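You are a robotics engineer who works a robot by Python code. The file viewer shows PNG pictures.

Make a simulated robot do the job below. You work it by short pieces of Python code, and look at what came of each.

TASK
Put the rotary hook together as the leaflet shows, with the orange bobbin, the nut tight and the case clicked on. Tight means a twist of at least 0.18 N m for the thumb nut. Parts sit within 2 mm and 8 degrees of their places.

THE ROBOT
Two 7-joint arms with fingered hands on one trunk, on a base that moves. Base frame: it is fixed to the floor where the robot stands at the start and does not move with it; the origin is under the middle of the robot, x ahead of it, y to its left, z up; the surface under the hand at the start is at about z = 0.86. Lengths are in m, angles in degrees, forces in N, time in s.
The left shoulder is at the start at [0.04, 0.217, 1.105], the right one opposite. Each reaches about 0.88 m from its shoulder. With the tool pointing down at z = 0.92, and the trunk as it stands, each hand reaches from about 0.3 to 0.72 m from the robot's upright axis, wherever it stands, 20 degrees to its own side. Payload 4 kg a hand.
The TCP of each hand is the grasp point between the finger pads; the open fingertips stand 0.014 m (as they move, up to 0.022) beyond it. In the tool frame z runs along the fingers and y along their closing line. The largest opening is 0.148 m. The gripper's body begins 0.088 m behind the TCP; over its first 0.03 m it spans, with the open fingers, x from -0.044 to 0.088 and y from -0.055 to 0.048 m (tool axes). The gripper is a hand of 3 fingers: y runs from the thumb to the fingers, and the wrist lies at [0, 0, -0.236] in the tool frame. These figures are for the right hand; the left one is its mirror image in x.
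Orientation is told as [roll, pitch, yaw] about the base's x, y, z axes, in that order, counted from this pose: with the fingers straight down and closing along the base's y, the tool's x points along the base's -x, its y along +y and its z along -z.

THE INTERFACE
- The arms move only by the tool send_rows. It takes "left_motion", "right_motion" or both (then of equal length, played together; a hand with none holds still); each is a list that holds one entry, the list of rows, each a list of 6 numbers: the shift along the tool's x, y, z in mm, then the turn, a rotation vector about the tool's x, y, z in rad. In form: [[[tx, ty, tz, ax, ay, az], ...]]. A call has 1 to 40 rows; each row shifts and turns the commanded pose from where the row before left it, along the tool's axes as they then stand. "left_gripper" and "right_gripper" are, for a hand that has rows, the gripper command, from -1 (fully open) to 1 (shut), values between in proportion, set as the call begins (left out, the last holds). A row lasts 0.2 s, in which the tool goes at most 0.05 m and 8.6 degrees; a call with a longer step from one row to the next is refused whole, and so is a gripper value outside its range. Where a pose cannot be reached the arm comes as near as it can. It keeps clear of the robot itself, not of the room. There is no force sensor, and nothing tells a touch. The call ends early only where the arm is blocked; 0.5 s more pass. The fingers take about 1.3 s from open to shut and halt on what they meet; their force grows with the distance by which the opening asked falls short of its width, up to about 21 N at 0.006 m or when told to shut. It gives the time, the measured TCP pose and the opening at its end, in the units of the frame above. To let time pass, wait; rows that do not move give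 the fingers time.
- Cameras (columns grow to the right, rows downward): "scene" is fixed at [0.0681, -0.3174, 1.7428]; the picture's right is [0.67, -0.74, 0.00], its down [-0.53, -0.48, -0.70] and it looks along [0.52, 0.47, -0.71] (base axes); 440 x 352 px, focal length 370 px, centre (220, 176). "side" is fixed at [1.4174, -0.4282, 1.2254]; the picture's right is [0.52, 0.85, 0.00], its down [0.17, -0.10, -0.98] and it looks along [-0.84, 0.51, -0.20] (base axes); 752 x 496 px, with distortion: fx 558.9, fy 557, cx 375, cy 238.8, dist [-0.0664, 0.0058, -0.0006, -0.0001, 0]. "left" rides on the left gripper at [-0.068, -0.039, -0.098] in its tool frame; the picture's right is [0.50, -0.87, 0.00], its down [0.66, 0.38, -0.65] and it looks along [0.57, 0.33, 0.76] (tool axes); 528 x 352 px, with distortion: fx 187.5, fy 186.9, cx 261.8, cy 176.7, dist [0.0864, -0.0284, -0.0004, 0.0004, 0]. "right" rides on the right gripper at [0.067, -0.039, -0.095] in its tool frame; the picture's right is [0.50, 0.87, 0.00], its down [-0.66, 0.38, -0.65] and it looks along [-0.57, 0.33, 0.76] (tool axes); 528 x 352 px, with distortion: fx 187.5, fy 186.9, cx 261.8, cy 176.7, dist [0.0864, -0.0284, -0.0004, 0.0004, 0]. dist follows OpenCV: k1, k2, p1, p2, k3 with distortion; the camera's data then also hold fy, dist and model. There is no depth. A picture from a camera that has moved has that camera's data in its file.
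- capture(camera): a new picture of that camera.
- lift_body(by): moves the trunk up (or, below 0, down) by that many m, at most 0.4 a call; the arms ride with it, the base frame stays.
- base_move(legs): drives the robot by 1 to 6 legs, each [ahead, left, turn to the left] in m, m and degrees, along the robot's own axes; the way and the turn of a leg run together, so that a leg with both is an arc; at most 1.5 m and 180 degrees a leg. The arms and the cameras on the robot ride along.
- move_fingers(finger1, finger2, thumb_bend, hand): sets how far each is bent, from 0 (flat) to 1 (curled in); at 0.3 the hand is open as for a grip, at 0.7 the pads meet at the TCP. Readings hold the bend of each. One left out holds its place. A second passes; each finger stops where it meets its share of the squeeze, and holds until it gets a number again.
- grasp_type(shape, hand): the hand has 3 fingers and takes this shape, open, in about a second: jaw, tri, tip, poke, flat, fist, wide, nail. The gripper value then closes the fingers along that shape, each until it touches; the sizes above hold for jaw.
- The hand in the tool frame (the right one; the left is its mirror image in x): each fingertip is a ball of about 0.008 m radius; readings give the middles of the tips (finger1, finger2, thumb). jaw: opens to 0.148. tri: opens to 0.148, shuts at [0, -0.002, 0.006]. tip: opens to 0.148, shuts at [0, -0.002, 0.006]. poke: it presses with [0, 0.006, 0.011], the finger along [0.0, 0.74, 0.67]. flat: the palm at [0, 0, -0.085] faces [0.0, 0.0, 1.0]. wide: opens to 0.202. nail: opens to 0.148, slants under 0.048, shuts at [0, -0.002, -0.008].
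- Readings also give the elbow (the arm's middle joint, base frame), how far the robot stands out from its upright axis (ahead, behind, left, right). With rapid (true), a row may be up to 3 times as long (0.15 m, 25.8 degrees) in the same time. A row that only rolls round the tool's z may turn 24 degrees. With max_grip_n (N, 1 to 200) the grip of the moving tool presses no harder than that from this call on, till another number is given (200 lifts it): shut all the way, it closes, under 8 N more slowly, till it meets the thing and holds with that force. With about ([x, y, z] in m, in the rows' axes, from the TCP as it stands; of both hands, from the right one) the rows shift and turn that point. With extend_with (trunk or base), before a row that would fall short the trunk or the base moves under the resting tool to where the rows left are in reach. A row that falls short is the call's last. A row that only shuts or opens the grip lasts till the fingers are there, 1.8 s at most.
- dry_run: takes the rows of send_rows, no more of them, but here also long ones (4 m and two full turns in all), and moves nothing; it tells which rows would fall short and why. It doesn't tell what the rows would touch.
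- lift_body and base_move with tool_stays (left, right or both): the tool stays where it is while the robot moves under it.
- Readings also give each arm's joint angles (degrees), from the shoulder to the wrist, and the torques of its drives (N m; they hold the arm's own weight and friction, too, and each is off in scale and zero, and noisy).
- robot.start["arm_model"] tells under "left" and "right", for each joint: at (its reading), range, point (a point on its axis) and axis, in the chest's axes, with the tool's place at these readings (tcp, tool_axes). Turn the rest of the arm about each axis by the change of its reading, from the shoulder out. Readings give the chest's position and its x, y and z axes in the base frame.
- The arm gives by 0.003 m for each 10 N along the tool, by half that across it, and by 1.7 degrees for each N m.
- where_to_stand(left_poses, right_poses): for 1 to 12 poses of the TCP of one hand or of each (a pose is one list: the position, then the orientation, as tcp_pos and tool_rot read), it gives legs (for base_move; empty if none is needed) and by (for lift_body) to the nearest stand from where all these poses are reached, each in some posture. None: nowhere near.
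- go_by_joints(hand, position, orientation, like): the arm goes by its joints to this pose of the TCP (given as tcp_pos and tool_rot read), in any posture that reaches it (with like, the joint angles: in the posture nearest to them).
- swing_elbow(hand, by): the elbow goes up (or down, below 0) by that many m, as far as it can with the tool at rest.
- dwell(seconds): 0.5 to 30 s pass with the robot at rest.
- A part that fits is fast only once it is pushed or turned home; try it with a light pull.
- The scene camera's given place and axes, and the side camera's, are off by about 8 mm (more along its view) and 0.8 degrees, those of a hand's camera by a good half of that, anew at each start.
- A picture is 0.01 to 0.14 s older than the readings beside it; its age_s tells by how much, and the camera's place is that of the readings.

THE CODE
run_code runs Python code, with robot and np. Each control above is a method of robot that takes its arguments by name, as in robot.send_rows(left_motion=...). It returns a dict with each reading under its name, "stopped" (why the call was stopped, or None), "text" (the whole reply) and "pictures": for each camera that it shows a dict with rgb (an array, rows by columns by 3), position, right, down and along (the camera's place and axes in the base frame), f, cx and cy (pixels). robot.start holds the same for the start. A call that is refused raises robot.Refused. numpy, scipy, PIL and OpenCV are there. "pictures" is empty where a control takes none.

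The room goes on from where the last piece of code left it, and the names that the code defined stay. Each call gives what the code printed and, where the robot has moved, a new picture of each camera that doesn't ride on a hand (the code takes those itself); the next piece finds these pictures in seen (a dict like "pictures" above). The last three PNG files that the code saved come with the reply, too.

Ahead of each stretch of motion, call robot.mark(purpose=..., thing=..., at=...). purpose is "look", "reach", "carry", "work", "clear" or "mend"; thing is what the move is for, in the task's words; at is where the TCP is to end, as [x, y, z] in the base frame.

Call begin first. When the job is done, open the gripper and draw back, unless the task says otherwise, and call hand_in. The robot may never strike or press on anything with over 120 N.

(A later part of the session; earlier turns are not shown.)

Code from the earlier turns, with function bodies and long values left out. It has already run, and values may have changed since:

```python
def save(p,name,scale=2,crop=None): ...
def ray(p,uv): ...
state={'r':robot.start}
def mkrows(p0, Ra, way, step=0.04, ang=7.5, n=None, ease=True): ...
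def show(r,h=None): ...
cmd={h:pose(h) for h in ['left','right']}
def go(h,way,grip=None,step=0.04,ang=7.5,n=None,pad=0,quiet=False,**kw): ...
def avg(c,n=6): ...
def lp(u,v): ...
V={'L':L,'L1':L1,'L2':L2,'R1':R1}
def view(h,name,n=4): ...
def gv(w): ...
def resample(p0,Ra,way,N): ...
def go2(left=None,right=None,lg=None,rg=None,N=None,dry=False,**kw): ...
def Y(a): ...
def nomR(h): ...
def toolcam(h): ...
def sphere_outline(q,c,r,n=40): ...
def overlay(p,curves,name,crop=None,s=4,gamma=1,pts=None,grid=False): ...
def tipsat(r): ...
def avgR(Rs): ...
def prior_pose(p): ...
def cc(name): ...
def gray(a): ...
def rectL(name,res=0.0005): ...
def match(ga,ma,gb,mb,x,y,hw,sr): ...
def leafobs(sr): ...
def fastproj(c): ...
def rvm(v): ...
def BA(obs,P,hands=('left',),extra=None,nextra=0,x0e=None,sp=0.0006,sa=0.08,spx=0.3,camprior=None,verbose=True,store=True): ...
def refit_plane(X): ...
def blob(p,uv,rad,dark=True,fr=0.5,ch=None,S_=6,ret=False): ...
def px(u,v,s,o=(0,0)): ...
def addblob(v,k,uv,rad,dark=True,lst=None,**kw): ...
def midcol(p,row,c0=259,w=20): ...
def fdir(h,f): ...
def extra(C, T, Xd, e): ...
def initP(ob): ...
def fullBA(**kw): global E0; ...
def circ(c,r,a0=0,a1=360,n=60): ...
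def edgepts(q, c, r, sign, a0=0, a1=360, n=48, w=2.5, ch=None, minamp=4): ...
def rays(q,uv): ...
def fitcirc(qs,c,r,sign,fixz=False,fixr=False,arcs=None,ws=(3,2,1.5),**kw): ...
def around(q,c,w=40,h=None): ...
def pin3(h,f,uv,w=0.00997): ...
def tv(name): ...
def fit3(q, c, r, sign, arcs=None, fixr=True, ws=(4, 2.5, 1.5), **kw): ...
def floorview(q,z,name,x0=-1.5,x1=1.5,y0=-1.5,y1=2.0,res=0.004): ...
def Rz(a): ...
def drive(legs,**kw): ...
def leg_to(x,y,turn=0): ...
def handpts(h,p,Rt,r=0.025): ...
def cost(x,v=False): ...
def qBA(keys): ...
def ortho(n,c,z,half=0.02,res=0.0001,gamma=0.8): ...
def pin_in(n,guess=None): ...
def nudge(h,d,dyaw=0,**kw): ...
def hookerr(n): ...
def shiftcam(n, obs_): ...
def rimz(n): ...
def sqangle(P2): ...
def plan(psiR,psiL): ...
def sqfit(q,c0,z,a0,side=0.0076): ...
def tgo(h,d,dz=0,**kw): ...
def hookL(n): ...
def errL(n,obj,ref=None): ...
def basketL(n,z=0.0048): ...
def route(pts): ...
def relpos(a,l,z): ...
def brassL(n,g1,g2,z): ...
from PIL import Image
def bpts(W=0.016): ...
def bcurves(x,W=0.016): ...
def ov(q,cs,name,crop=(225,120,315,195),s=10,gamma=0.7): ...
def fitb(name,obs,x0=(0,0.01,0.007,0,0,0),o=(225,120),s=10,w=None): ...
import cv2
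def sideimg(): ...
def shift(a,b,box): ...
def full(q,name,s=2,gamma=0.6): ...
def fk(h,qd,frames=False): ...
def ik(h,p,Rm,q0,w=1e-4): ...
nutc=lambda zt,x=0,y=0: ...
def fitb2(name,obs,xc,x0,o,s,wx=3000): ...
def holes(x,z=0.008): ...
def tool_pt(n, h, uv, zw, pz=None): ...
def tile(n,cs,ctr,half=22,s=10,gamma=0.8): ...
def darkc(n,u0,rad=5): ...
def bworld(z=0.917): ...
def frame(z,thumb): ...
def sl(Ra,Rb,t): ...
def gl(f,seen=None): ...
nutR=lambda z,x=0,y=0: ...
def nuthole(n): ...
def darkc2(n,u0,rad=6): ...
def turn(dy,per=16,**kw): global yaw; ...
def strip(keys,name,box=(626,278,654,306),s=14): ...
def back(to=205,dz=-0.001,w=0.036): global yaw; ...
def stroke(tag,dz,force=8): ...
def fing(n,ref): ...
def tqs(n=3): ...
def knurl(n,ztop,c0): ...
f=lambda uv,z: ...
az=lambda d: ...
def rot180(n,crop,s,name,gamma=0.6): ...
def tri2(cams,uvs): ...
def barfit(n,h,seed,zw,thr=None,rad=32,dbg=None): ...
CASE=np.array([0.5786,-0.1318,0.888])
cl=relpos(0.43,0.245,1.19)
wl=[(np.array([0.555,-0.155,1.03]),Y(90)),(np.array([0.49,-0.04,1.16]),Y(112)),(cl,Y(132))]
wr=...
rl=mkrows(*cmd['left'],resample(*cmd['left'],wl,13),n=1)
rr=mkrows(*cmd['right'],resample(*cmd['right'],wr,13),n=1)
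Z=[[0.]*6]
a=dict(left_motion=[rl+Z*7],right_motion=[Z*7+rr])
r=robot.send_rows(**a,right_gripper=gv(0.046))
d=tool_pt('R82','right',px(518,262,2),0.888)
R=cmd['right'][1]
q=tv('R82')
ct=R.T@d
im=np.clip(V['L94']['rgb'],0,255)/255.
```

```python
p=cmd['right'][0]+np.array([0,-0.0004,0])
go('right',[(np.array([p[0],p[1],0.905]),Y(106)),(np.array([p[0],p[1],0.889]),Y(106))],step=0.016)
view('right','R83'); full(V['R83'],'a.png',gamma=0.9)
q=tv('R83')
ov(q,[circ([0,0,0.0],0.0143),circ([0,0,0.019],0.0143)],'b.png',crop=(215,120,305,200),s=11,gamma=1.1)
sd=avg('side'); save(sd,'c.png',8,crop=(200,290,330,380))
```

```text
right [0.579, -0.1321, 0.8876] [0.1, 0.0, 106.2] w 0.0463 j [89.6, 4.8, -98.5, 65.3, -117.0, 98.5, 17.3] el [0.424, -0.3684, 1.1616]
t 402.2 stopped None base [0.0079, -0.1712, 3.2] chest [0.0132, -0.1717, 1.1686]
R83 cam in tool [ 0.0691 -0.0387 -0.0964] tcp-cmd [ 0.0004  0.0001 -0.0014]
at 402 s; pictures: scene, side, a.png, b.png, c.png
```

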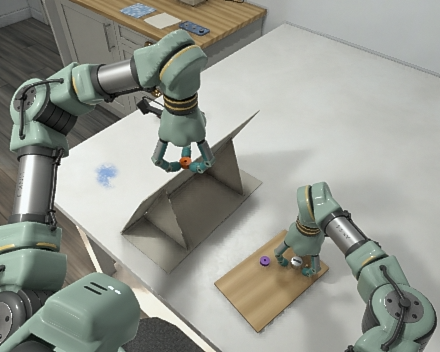

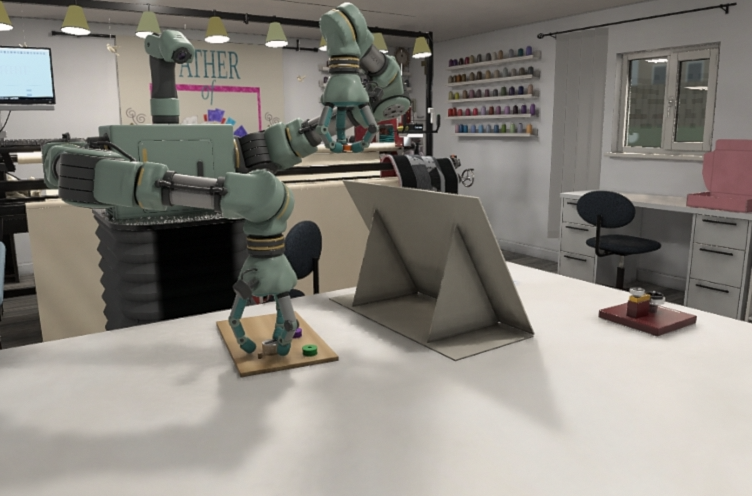

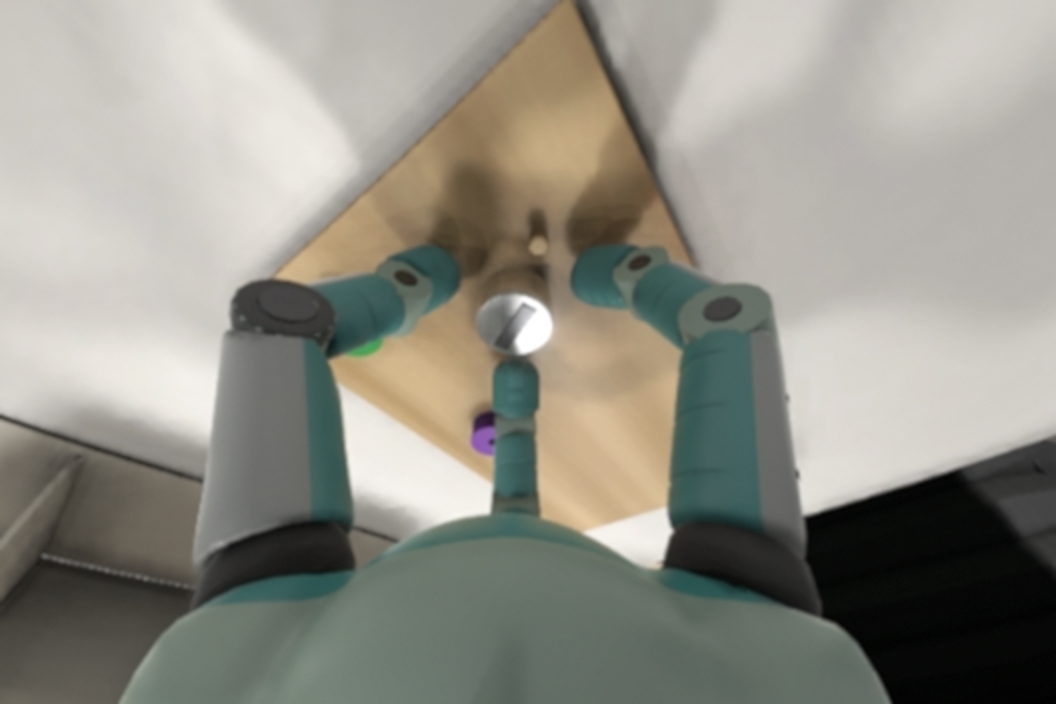

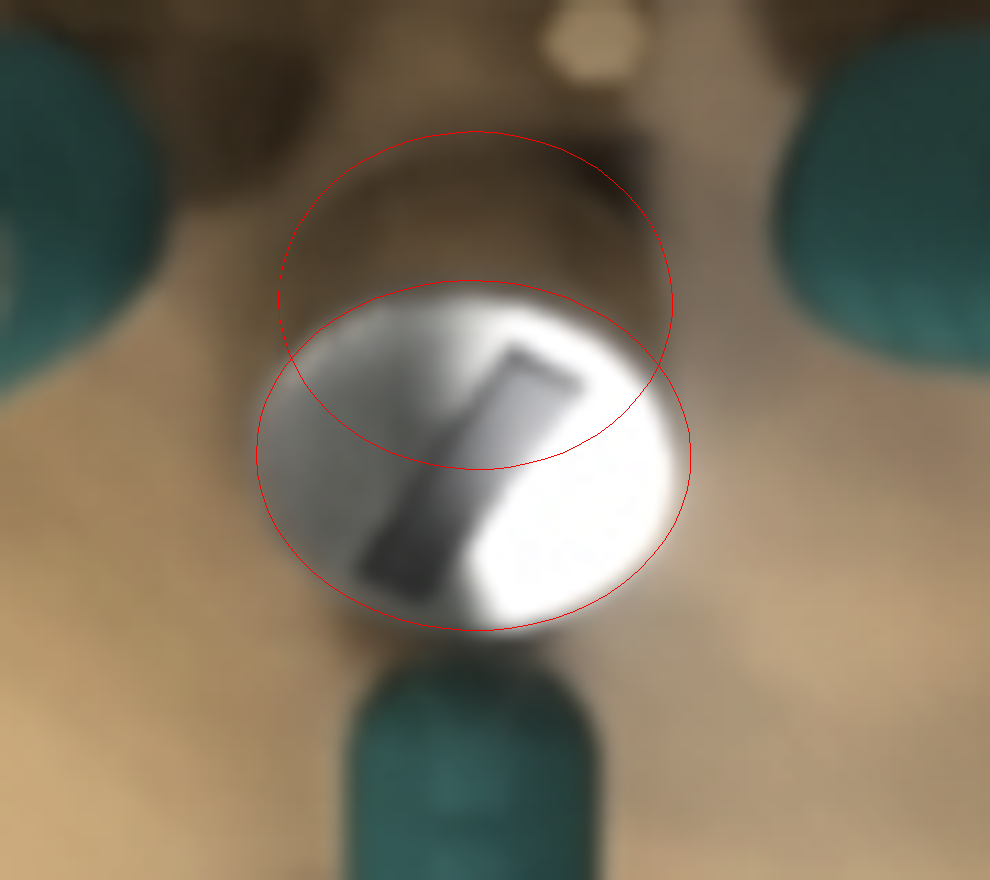

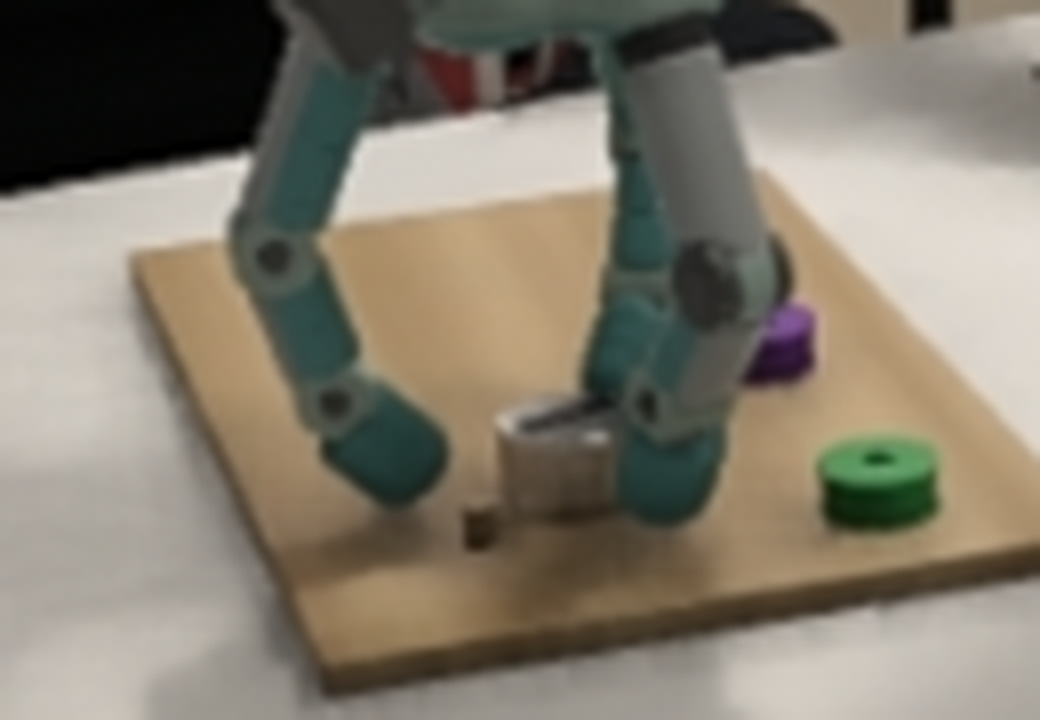

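```python
tgo('right',[0,0,0],grip=1,max_grip_n=5)
print(state['r']['right_fingertips'])
view('right','R84')
robot.mark(purpose='carry',thing='case',at=[0.8085,0.5705,0.928])
nudge('right',[0,0,0.045],step=0.012)
print(state['r']['right_fingertips'],state['r']['left_fingertips'])
view('right','R85')
A=[np.array(Image.fromarray(np.uint8(255*(np.clip(V[n]['rgb'],0,255)/255)**1.0)).crop((200,100,320,220)).resize((720,720),Image.BICUBIC)) for n in ('R84','R85')]
Image.fromarray(np.hstack(A)).save('a.png')
sd=avg('side'); save(sd,'b.png',8,crop=(200,280,330,370))
```

```text
right [0.579, -0.132, 0.8878] [0.1, 0.0, 106.2] w 0.025 j [89.6, 4.8, -98.4, 65.3, -117.0, 98.5, 17.4] el [0.4259, -0.3668, 1.1629]
t 403.6 stopped None base [0.0079, -0.1712, 3.2] chest [0.0131, -0.1717, 1.1686]
[[0.0176, 0.0101, 0.0061], [-0.0188, 0.0111, 0.0057], [0.0005, -0.0203, 0.0054]]
R84 cam in tool [ 0.0691 -0.0386 -0.0964] tcp-cmd [ 0.0004  0.0002 -0.0012]
right [0.5791, -0.1327, 0.932] [0.1, -0.1, 106.2] w 0.0251 j [92.9, 5.2, -95.8, 66.1, -117.8, 103.8, 15.2] el [0.4227, -0.3699, 1.1855]
t 405.0 stopped None base [0.0079, -0.1712, 3.2] chest [0.0118, -0.1716, 1.1715]
[[0.0176, 0.0101, 0.0061], [-0.0188, 0.0111, 0.0057], [0.0001, -0.0207, 0.0063]] [[-0.0156, 0.0075, -0.0092], [0.0162, 0.0073, -0.0084], [-0.0002, -0.0198, -0.0088]]
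R85 cam in tool [ 0.0669 -0.0377 -0.097 ] tcp-cmd [ 0.0005 -0.0005 -0.002 ]
at 405 s; pictures: scene, side, a.png, b.png
```

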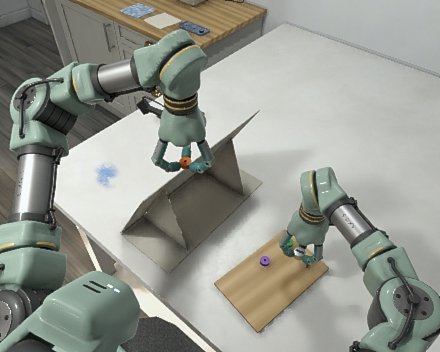

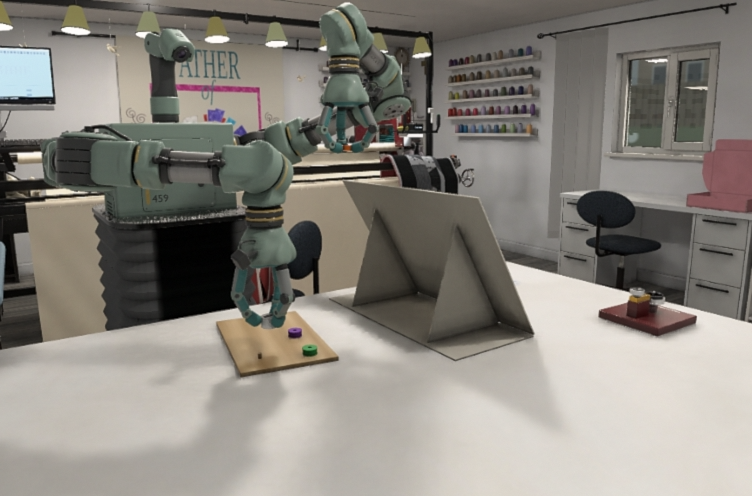

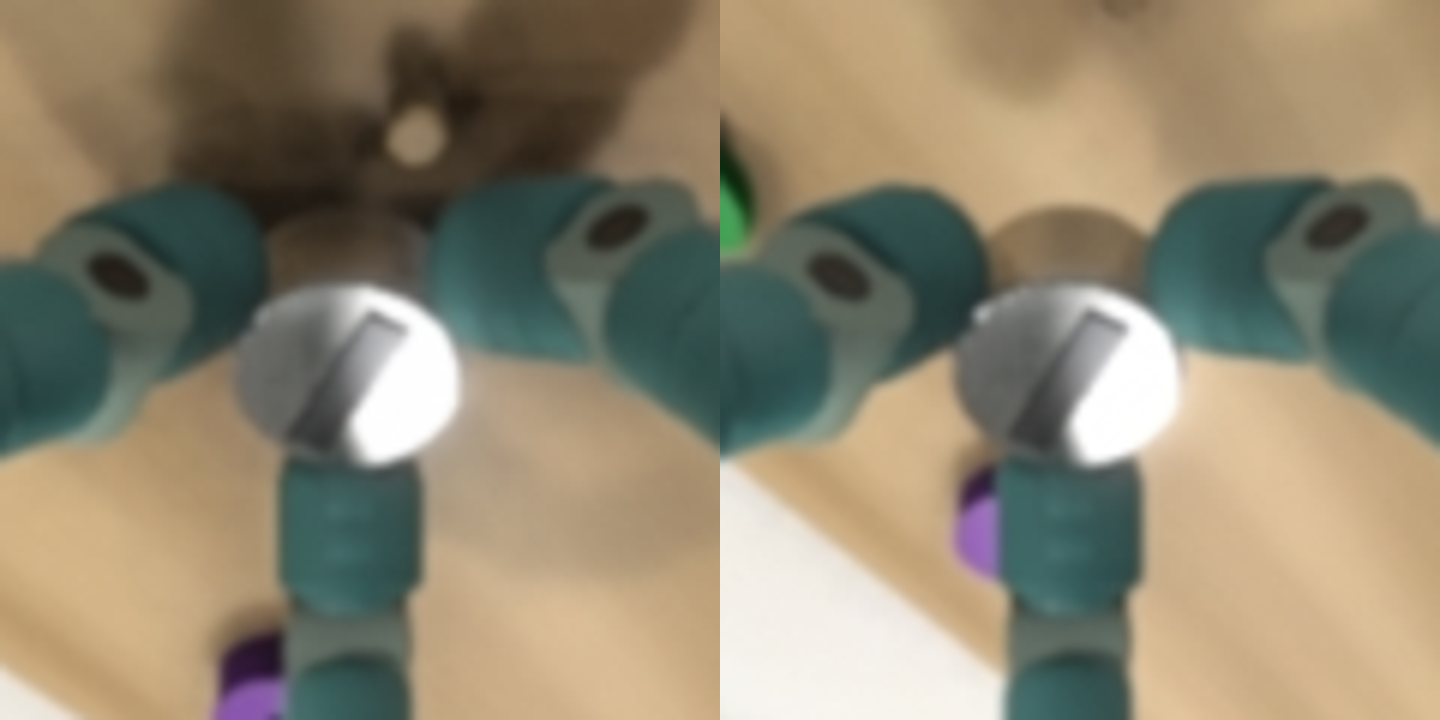

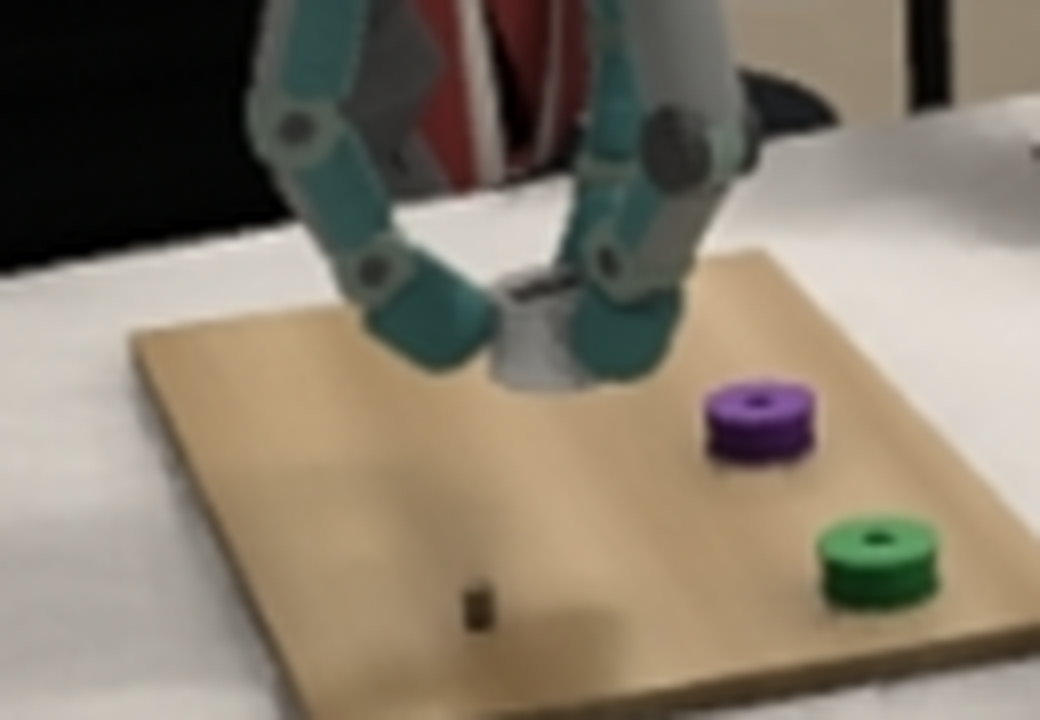

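```python
view('left','L95')
A=[np.array(Image.fromarray(np.uint8(255*(np.clip(V[n]['rgb'],0,255)/255)**0.7)).crop((218,135,298,215)).resize((520,520),Image.BICUBIC)) for n in ('L93','L94','L95')]
Image.fromarray(np.hstack(A)).save('a.png')
for n in ('L92','L93','L94','L95'): print(n,darkc2(n,[258,178],rad=6),V[n]['tips'].ravel())
sd=avg('side'); save(sd,'b.png',10,crop=(305,100,395,170))
```

```text
L95 cam in tool [-0.069  -0.0391 -0.0977] tcp-cmd [-0.0007 -0.0004 -0.0006]
L92 [257.2753 177.0006] [-0.0169  0.0085 -0.0074  0.0154  0.0098 -0.0073 -0.0009 -0.0185 -0.0082]
L93 [257.7541 177.6192] [-0.0164  0.0086 -0.0093  0.0155  0.0088 -0.0088  0.0001 -0.0192 -0.0087]
L94 [258.5746 177.3959] [-0.0156  0.0075 -0.0092  0.0155  0.0088 -0.0088 -0.0002 -0.0198 -0.0088]
L95 [258.8149 177.4748] [-0.0156  0.0075 -0.0092  0.0162  0.0073 -0.0084 -0.0002 -0.0198 -0.0088]
at 405 s; pictures: a.png, b.png
```

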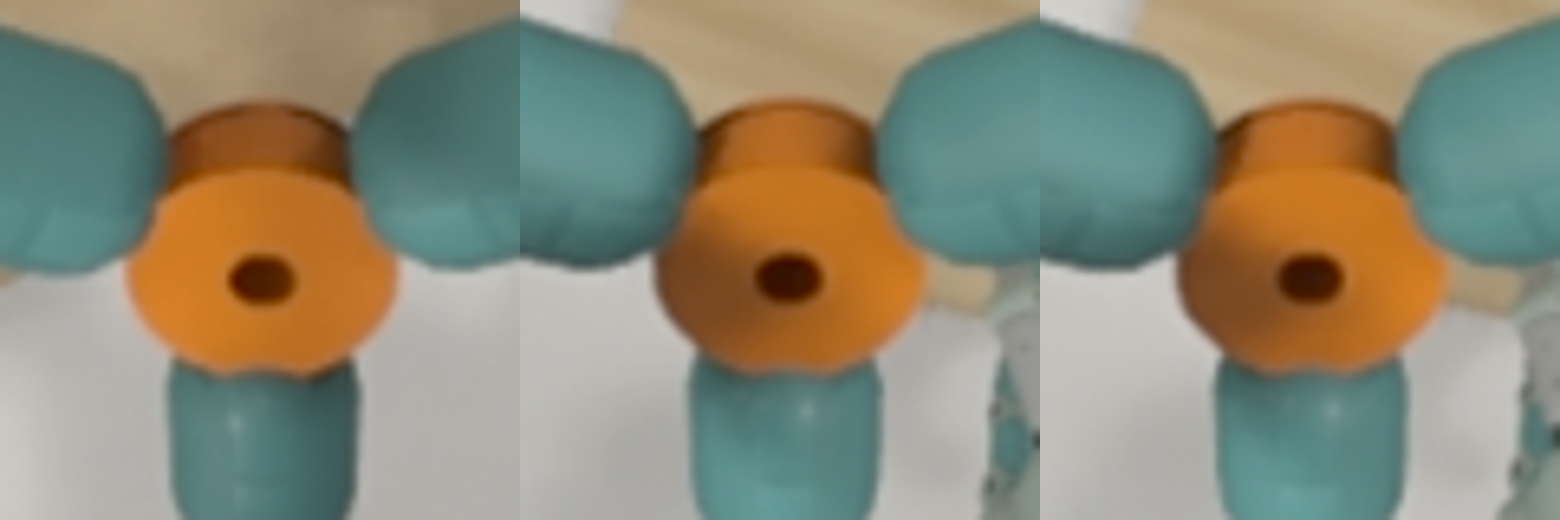

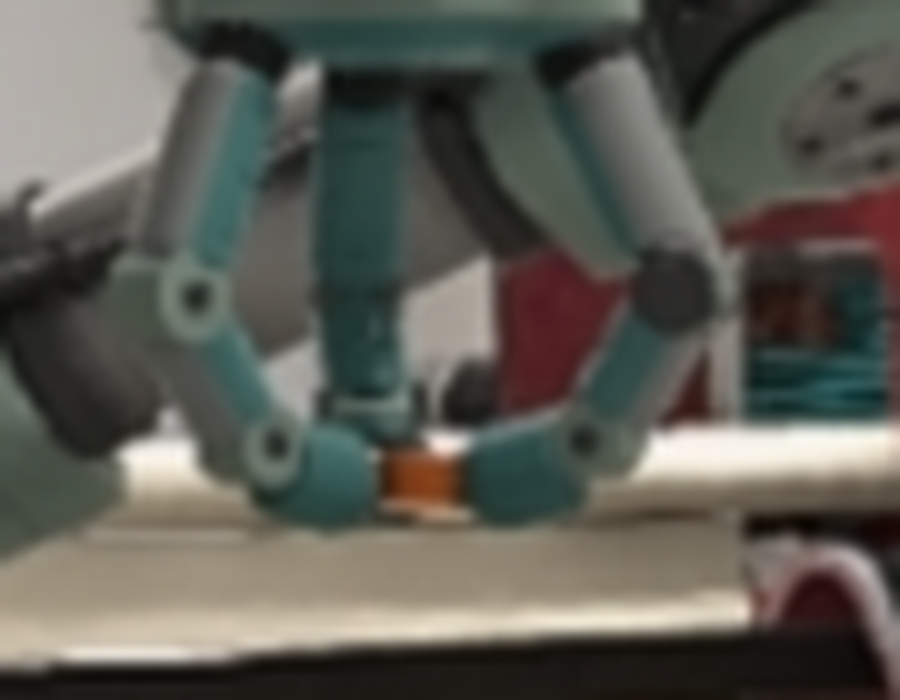

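```python
cr=relpos(0.43,-0.245,1.19)
wr=[(np.array([0.572,-0.145,1.02]),Y(120)),(np.array([0.52,-0.27,1.14]),Y(165)),(cr,Y(200))]
go('right',wr)
print(state['r']['right_fingertips'],state['r']['left_fingertips'])
legs=route([(-0.09,0.2,0),(-0.09,0.69,0),(0.125,1.025,-69.2),(0.63,1.05,-69.2)]); print(legs)
if state['r']['right_grip_width']>0.02 and state['r']['left_grip_width']>0.018 and not state['r']['stopped']:
    robot.mark(purpose='carry',thing='orange bobbin',at=[0.8085,0.5705,0.915])
    drive(legs)
    print(state['r']['text'][-300:]); print(state['r']['right_fingertips'],state['r']['left_fingertips'])
    view('left','L96'); view('right','R86'); full(V['L96'],'a.png'); full(V['R86'],'b.png',gamma=0.9)
```

```text
right [0.4505, -0.3932, 1.1894] [0.1, 0.0, -160.1] w 0.0241 j [134.6, 43.7, -105.5, 99.3, -100.9, 125.9, -96.6] el [0.279, -0.608, 1.358]
t 409.3 stopped None base [0.0079, -0.1712, 3.2] chest [0.0124, -0.1729, 1.1636]
[[0.0172, 0.0086, 0.0057], [-0.0188, 0.0108, 0.005], [0.0001, -0.0207, 0.0063]] [[-0.0156, 0.0075, -0.0092], [0.0152, 0.0091, -0.009], [-0.0002, -0.0198, -0.0088]]
[[-0.08750869103805212, 0.3738373889220572, -3.2], [0.0, 0.48999999999999994, 0.0], [-0.014094504332379486, 0.42308720168006697, -69.2], [0.15595837410620866, 0.4809646406401908, 0.0]]
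left [1.0114, 0.7463, 1.1895] [0.0, 0.0, 60.6] w 0.0225 j [121.5, 44.9, -85.5, 99.3, -120.3, 145.3, 41.5] el [1.1487, 0.9633, 1.3127]
right [0.5582, 0.5645, 1.1891] [0.1, -0.1, 128.4] w 0.0248 j [134.6, 43.6, -105.5, 99.3, -100.8, 125.9, -96.5] el [0.3014, 0.6611, 1.3584]
t 420.7 stopped None base [0.6252, 1.0558, -68.4] chest [0.6265, 1.0496, 1.1645]
014, 0.6611, 1.3584]
trunk travel left (down, up): [-0.335, 0.171]
robot x, y, heading: [0.6252, 1.0558, -68.4]
stands out: [0.51, 0.276, 0.522, 0.523]
chest position: [0.6265, 1.0496, 1.1645]
chest axes: [[0.3703, -0.9289, -0.0039], [0.9289, 0.3703, 0.0003], [0.0012, -0.0038, 1.0]]
cut short: leg 3
[[0.0168, 0.0098, 0.0055], [-0.0191, 0.0106, 0.0053], [0.0001, -0.0207, 0.0063]] [[-0.0156, 0.0075, -0.0092], [0.016, 0.008, -0.0082], [0.0001, -0.0206, -0.008]]
L96 cam in tool [-0.069  -0.0391 -0.0983] tcp-cmd [0. 0. 0.]
R86 cam in tool [ 0.0672 -0.0374 -0.0971] tcp-cmd [0. 0. 0.]
at 421 s; pictures: scene, side, a.png, b.png
```

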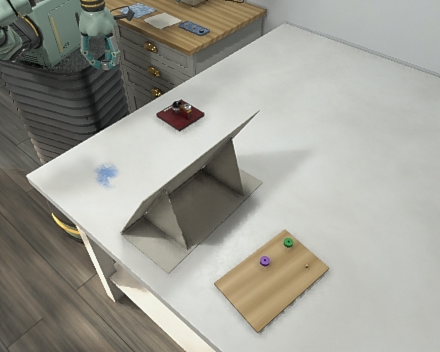

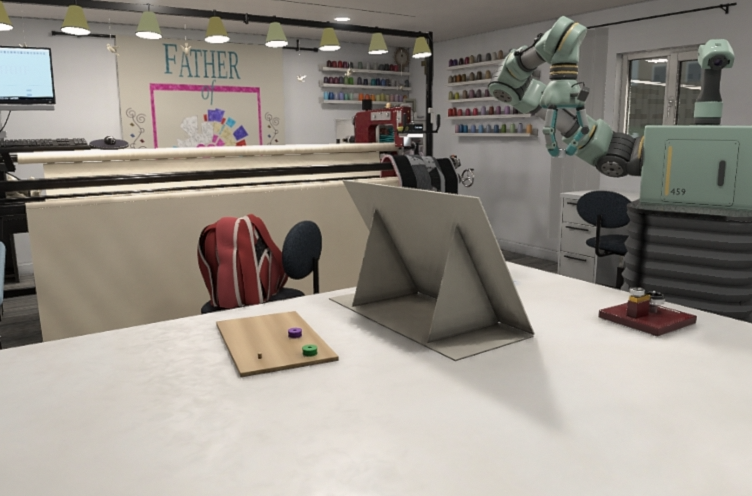

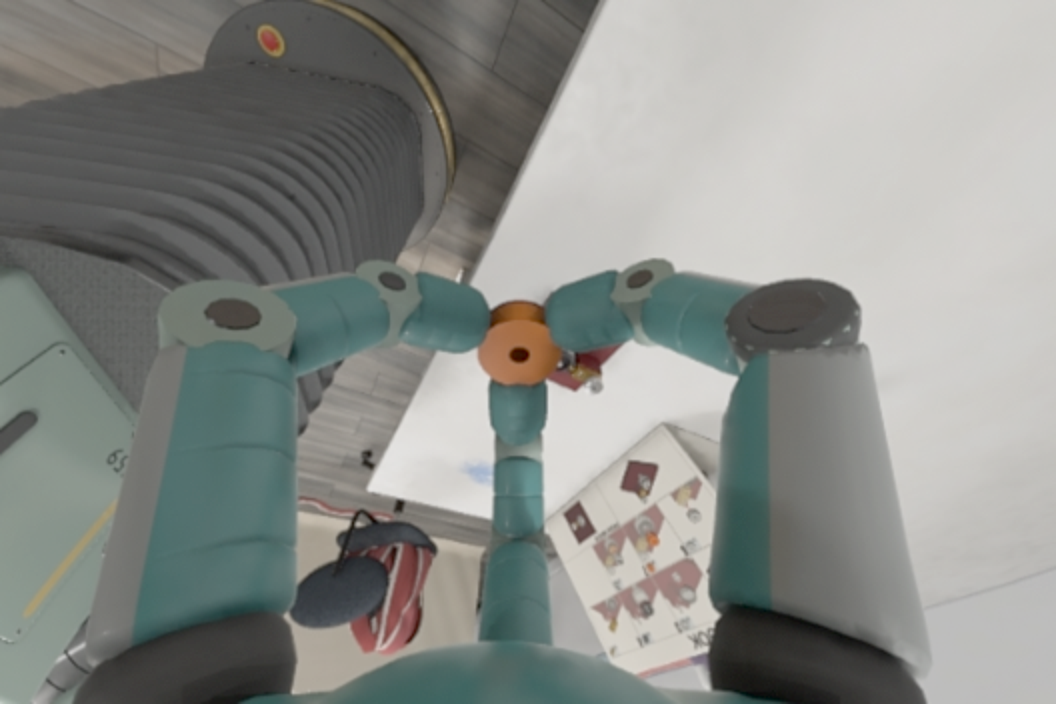

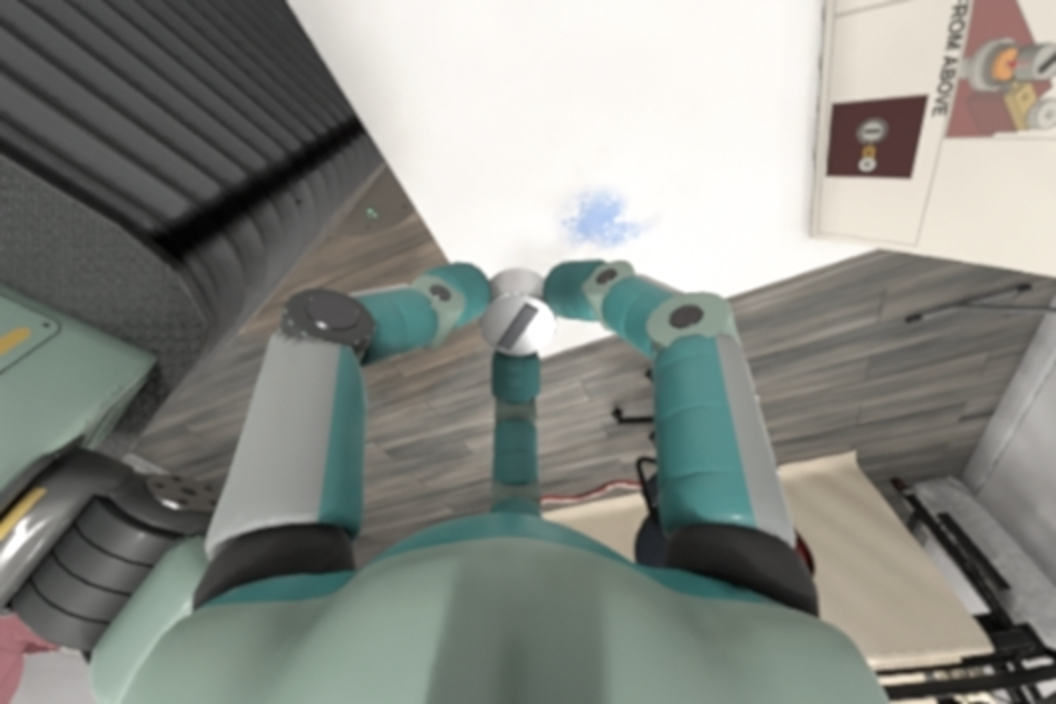

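```python
POST=np.array([0.8085,0.5705,0.919])
wl=[(np.array([0.93,0.675,1.14]),Y(60)),(np.array([0.82,0.58,1.01]),Y(60)),(np.array([POST[0],POST[1],0.95]),Y(60))]
go2(left=wl,dry=True)
go('left',wl)
view('left','L97',8); full(V['L97'],'a.png')
q=cc('L97')
ov(q,[circ(POST,0.003),circ([POST[0],POST[1],0.9135],0.015)],'b.png',crop=(218,105,298,205),s=10,gamma=0.5)
sd=avg('side'); save(sd,'c.png',8,crop=(590,240,710,345))
```

```text
10 every row is in reach
left fingertips at the last pose, as now bent (base frame): [[0.811, 0.589, 0.959], [0.795, 0.561, 0.959], [0.827, 0.561, 0.958]]
left [0.8092, 0.5722, 0.9505] [0.0, 0.1, 60.1] w 0.0227 j [87.2, 9.9, -81.4, 83.9, -135.1, 120.6, 70.8] el [1.0078, 0.7746, 1.1513]
t 424.1 stopped None base [0.6251, 1.0558, -68.4] chest [0.6255, 1.0491, 1.1662]
L97 cam in tool [-0.0691 -0.0396 -0.0968] tcp-cmd [0.0007 0.0017 0.0005]
at 424 s; pictures: scene, side, a.png, b.png, c.png
```

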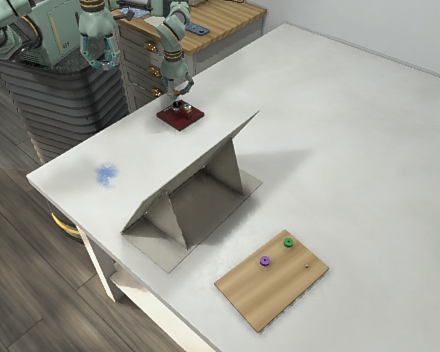

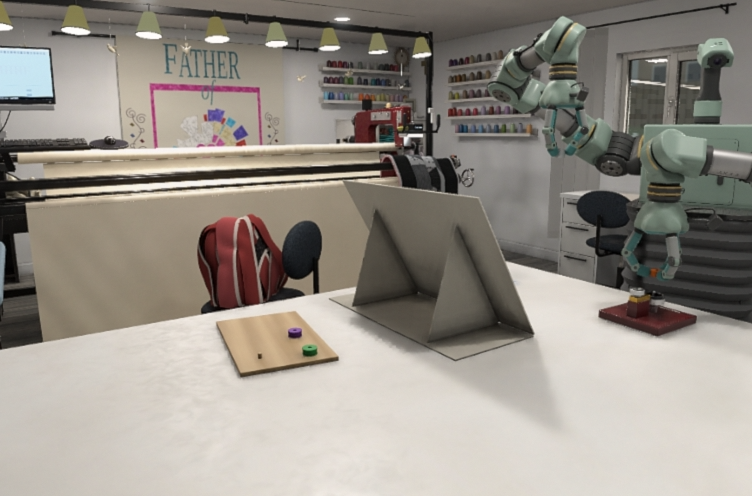

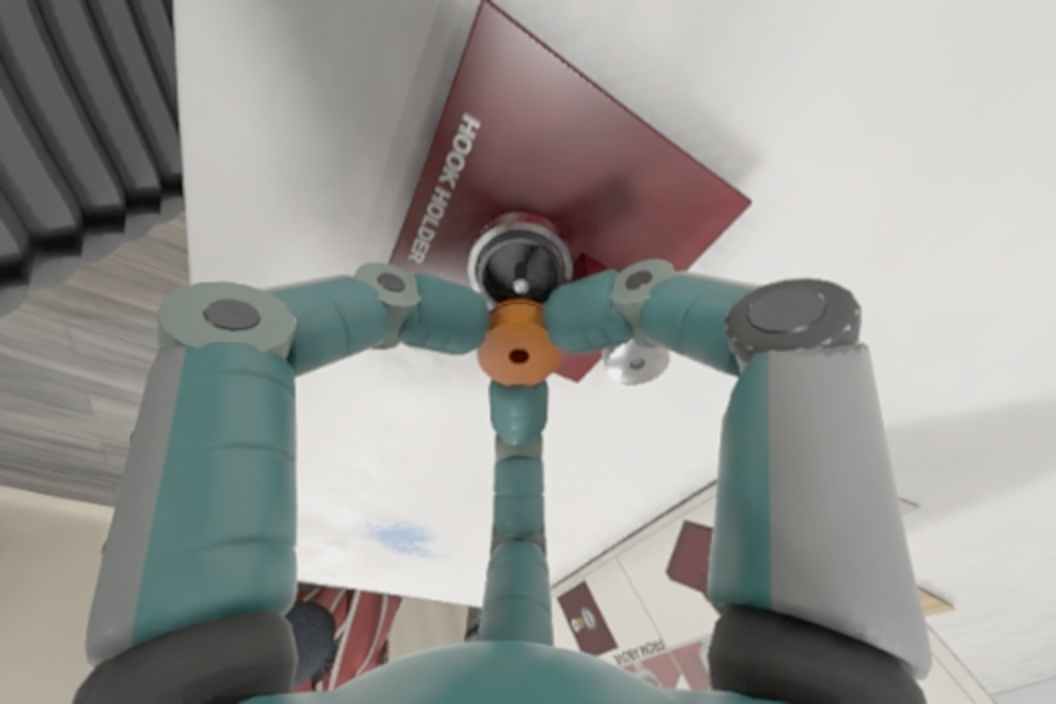

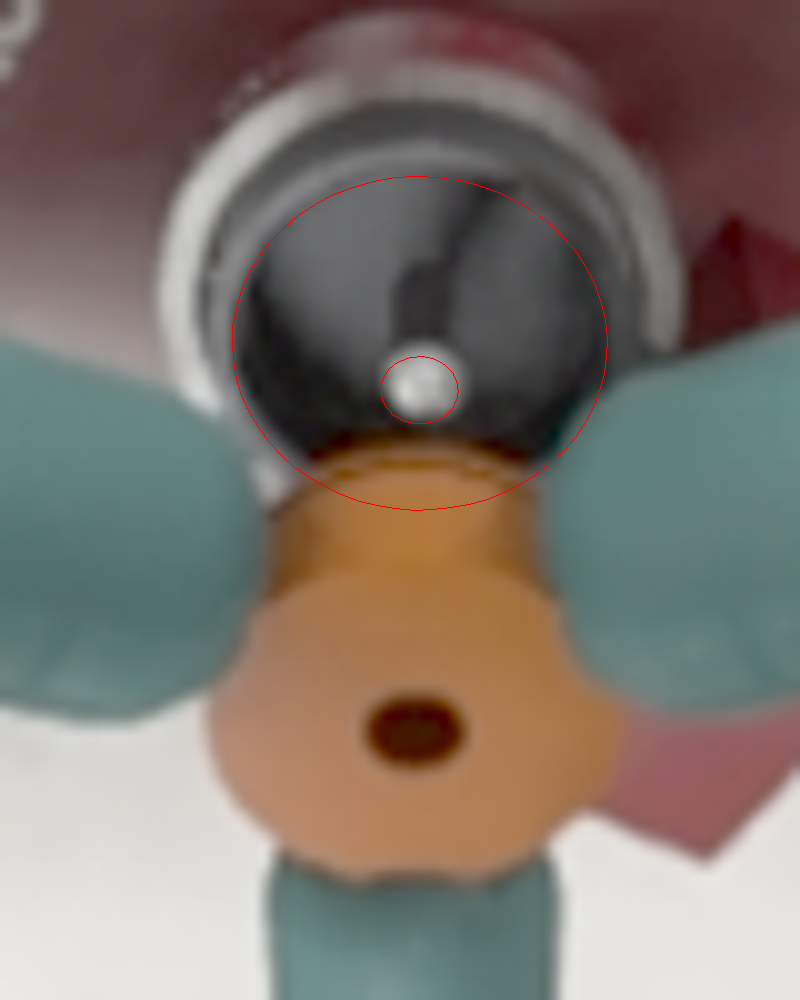

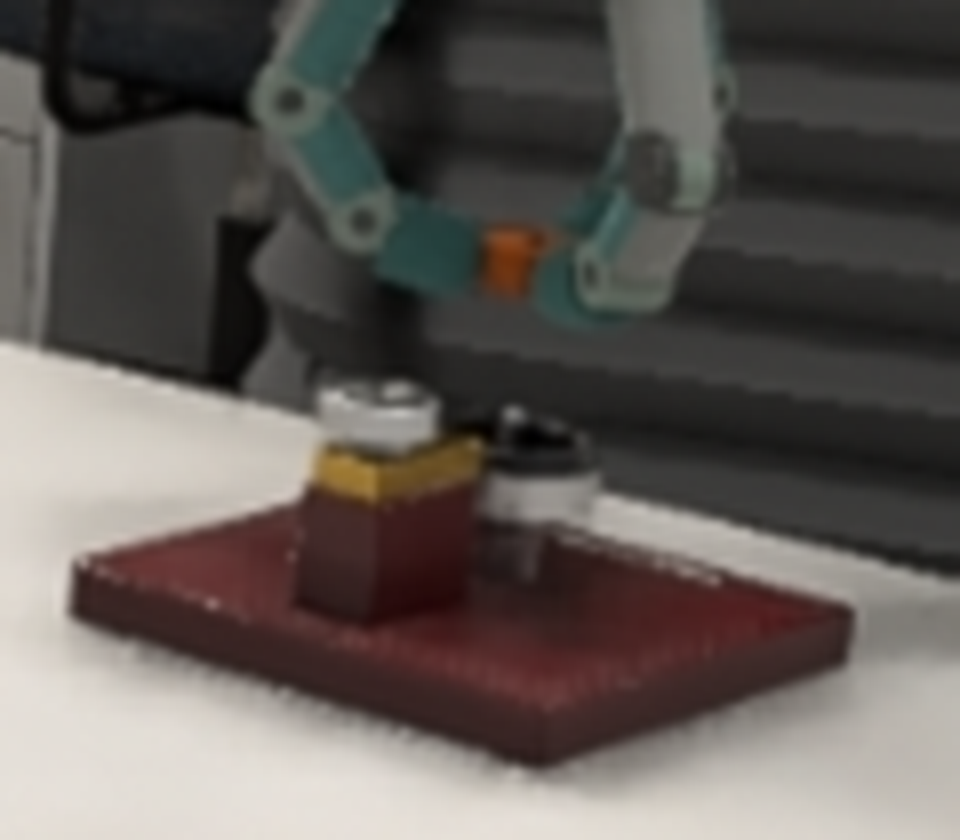

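```python
def tpt(n,uv,zt):
    q=tv(n); o=np.array(q['position']); d=np.array(ray(q,np.array(uv,float))).ravel(); return o+d*(zt-o[2])/d[2]
def brightc(n,u0,rad=5):
    g=np.float32(V[n]['rgb']).mean(2); uu=np.array(u0,float)
    for _ in range(4):
        yy,xx=np.mgrid[int(uu[1])-rad:int(uu[1])+rad+2,int(uu[0])-rad:int(uu[0])+rad+2]
        pp=g[yy,xx]**0.6; w=np.clip(pp-np.percentile(pp,45)*1.15,0,None); w=np.minimum(w,w.max()*0.4)
        uu=np.array([(w*xx).sum(),(w*yy).sum()])/w.sum()
    return uu
uh=darkc2('L97',[259,178],rad=6); up=brightc('L97',px(424,383,10,(218,105)))
print(uh,up)
R=cmd['left'][1]
for zt in (-0.0125,-0.0115,-0.0105): print('hole',zt,np.round(R@tpt('L97',uh,zt)*1000,1))
for zt in (0.030,0.0315,0.033): print('post',zt,np.round(R@tpt('L97',up,zt)*1000,1))
print('tips centre',np.round(R@V['L97']['tips'].mean(0)*1000,1))
q=tv('L97')
h=tpt('L97',uh,-0.0115); pt=tpt('L97',up,0.0315)
ov(q,[circ(h,0.0129),circ(h+[0,0,0.011],0.0129),circ(h,0.0032),circ(pt,0.003),circ(pt+[0,0,0.0055],0.0153),circ(pt+[0,0,0.0055],0.0173),circ(pt+[0,0,0.0105],0.0215),circ(pt+[0,0,0.0185],0.0027)],'a.png',crop=(224,103,294,198),s=12,gamma=0.5)
```

```text
[259.0419 177.621 ] [259.6996 142.4315]
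hole -0.0125 [ 0.9 -0.7 12.5]
hole -0.0115 [ 0.2 -1.1 11.5]
hole -0.0105 [-0.6 -1.5 10.5]
post 0.03 [  0.2  -1.3 -30. ]
post 0.0315 [ -0.6  -1.7 -31.5]
post 0.033 [ -1.3  -2.2 -33. ]
tips centre [ 0.8 -0.8  8.8]
at 424 s; pictures: a.png
```

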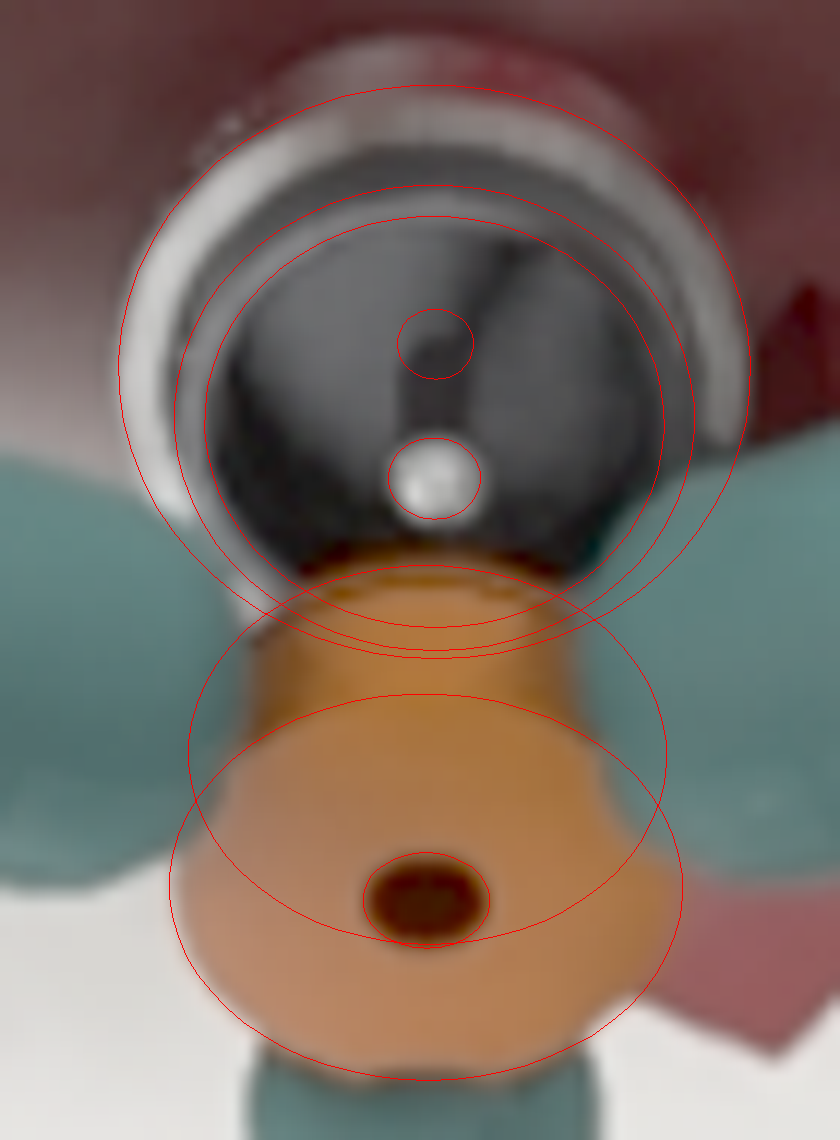

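```python
S0=sideimg()
p=cmd['left'][0]+np.array([-0.001,-0.0007,0])
go('left',[(np.array([p[0],p[1],0.935]),Y(60)),(np.array([p[0],p[1],0.9225]),Y(60))],step=0.012)
print(state['r']['left_joint torques'])
view('left','L98',8)
uh=darkc2('L98',[259,178],rad=6); print(uh)
q=tv('L98'); h=tpt('L98',uh,-0.0115)
pt2=np.array([h[0],h[1],0.0315-0.0275])
ov(q,[circ(h,0.0129),circ(pt2+[0,0,0.0055],0.0153),circ(pt2+[0,0,0.0055],0.0173),circ(pt2+[0,0,0.0105],0.0212)],'a.png',crop=(214,113,304,203),s=11,gamma=0.5)
sd=avg('side'); save(sd,'c.png',12,crop=(615,260,695,325))
```

```text
left [0.8077, 0.5713, 0.924] [0.0, 0.0, 60.1] w 0.0227 j [84.4, 9.6, -82.2, 83.5, -136.4, 118.2, 71.7] el [1.0053, 0.7744, 1.1318]
t 425.4 stopped None base [0.6251, 1.0558, -68.4] chest [0.6254, 1.049, 1.1662]
[28.02, -0.91, 5.71, 1.1, -0.03, -0.11, 0.02]
L98 cam in tool [-0.0684 -0.0398 -0.0977] tcp-cmd [0.0002 0.0015 0.0015]
[258.9984 177.6588]
at 425 s; pictures: scene, side, a.png, c.png
```

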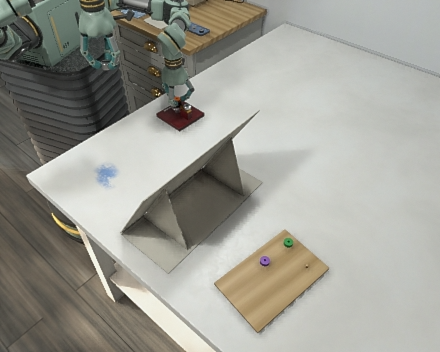

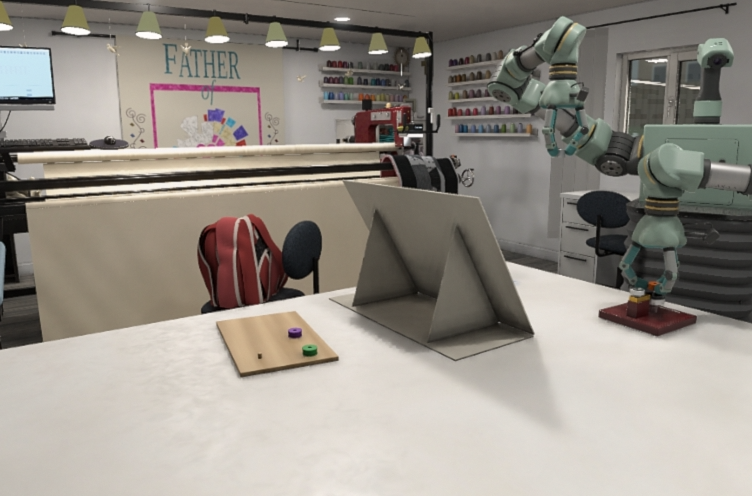

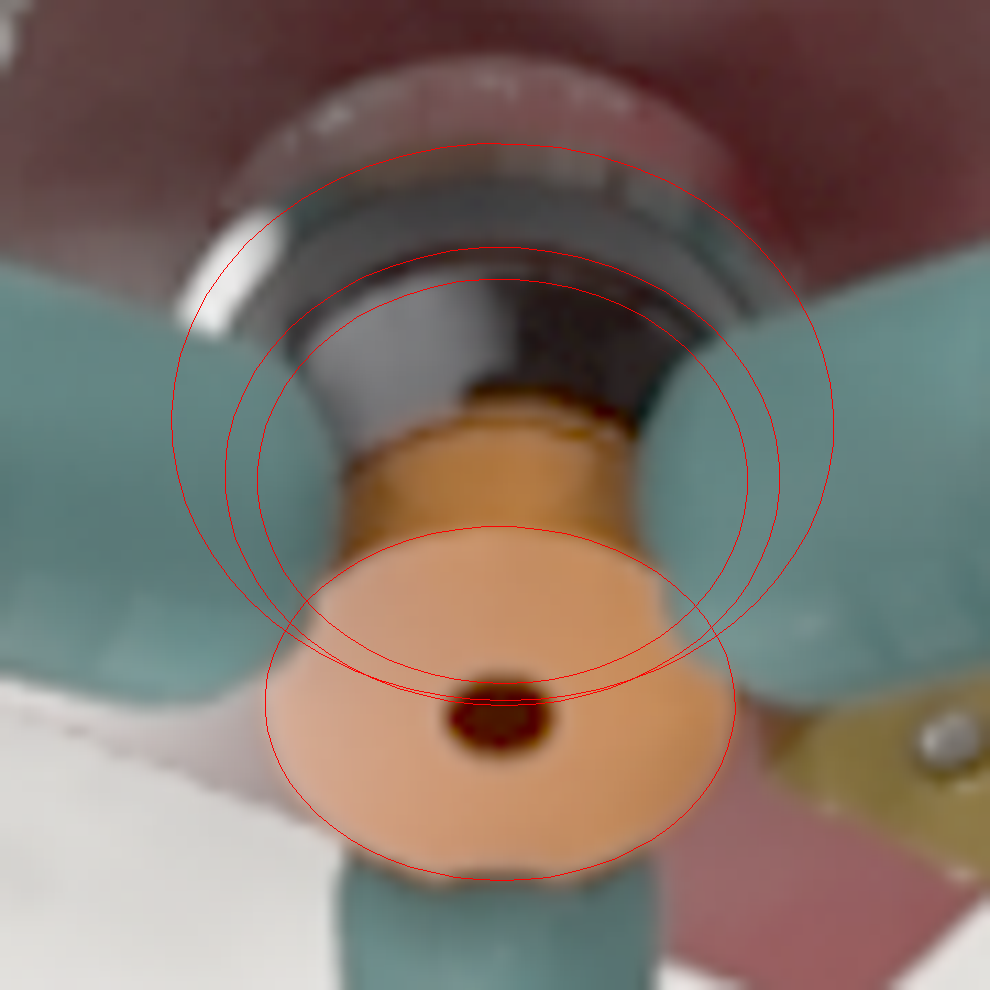

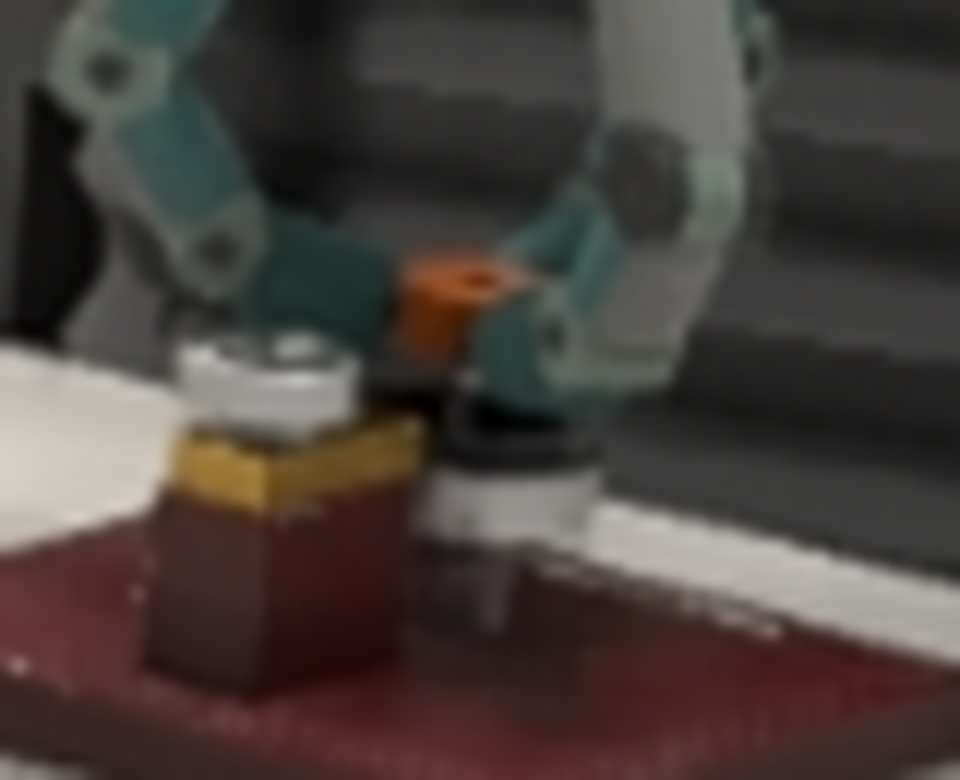

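```python
nudge('left',[0,0,-0.0095],step=0.003)
print(state['r']['left_joint torques'],state['r']['left_fingertips'])
view('left','L99',8)
uh=darkc2('L99',[259,178],rad=6); print(uh)
q=tv('L99'); h=tpt('L99',uh,-0.0115)
pt2=np.array([h[0],h[1],0.0315-0.0275-0.0095])
ov(q,[circ(h,0.0129),circ(pt2+[0,0,0.0055],0.0173),circ(pt2+[0,0,0.0105],0.0212)],'a.png',crop=(214,113,304,203),s=11,gamma=0.5)
sd=avg('side'); save(sd,'c.png',12,crop=(615,260,695,325)); print(shift(S0,np.float32(sd['rgb']),(595,305,700,338)))
```

```text
left [0.8083, 0.5705, 0.9144] [0.0, 0.1, 60.1] w 0.0226 j [83.5, 9.7, -82.5, 83.5, -136.8, 117.3, 72.1] el [1.003, 0.7739, 1.1326]
t 426.6 stopped None base [0.6251, 1.0558, -68.4] chest [0.6253, 1.049, 1.1663]
[27.89, 0.22, 5.62, 0.68, -0.1, 0.08, -0.07] [[-0.0156, 0.0075, -0.0092], [0.0163, 0.0101, -0.0086], [0.0003, -0.0188, -0.0089]]
L99 cam in tool [-0.0689 -0.0397 -0.0961] tcp-cmd [0.0008 0.0007 0.0014]
[258.8757 177.687 ]
[ 0.05 -0.  ]
at 427 s; pictures: scene, side, a.png, c.png
```

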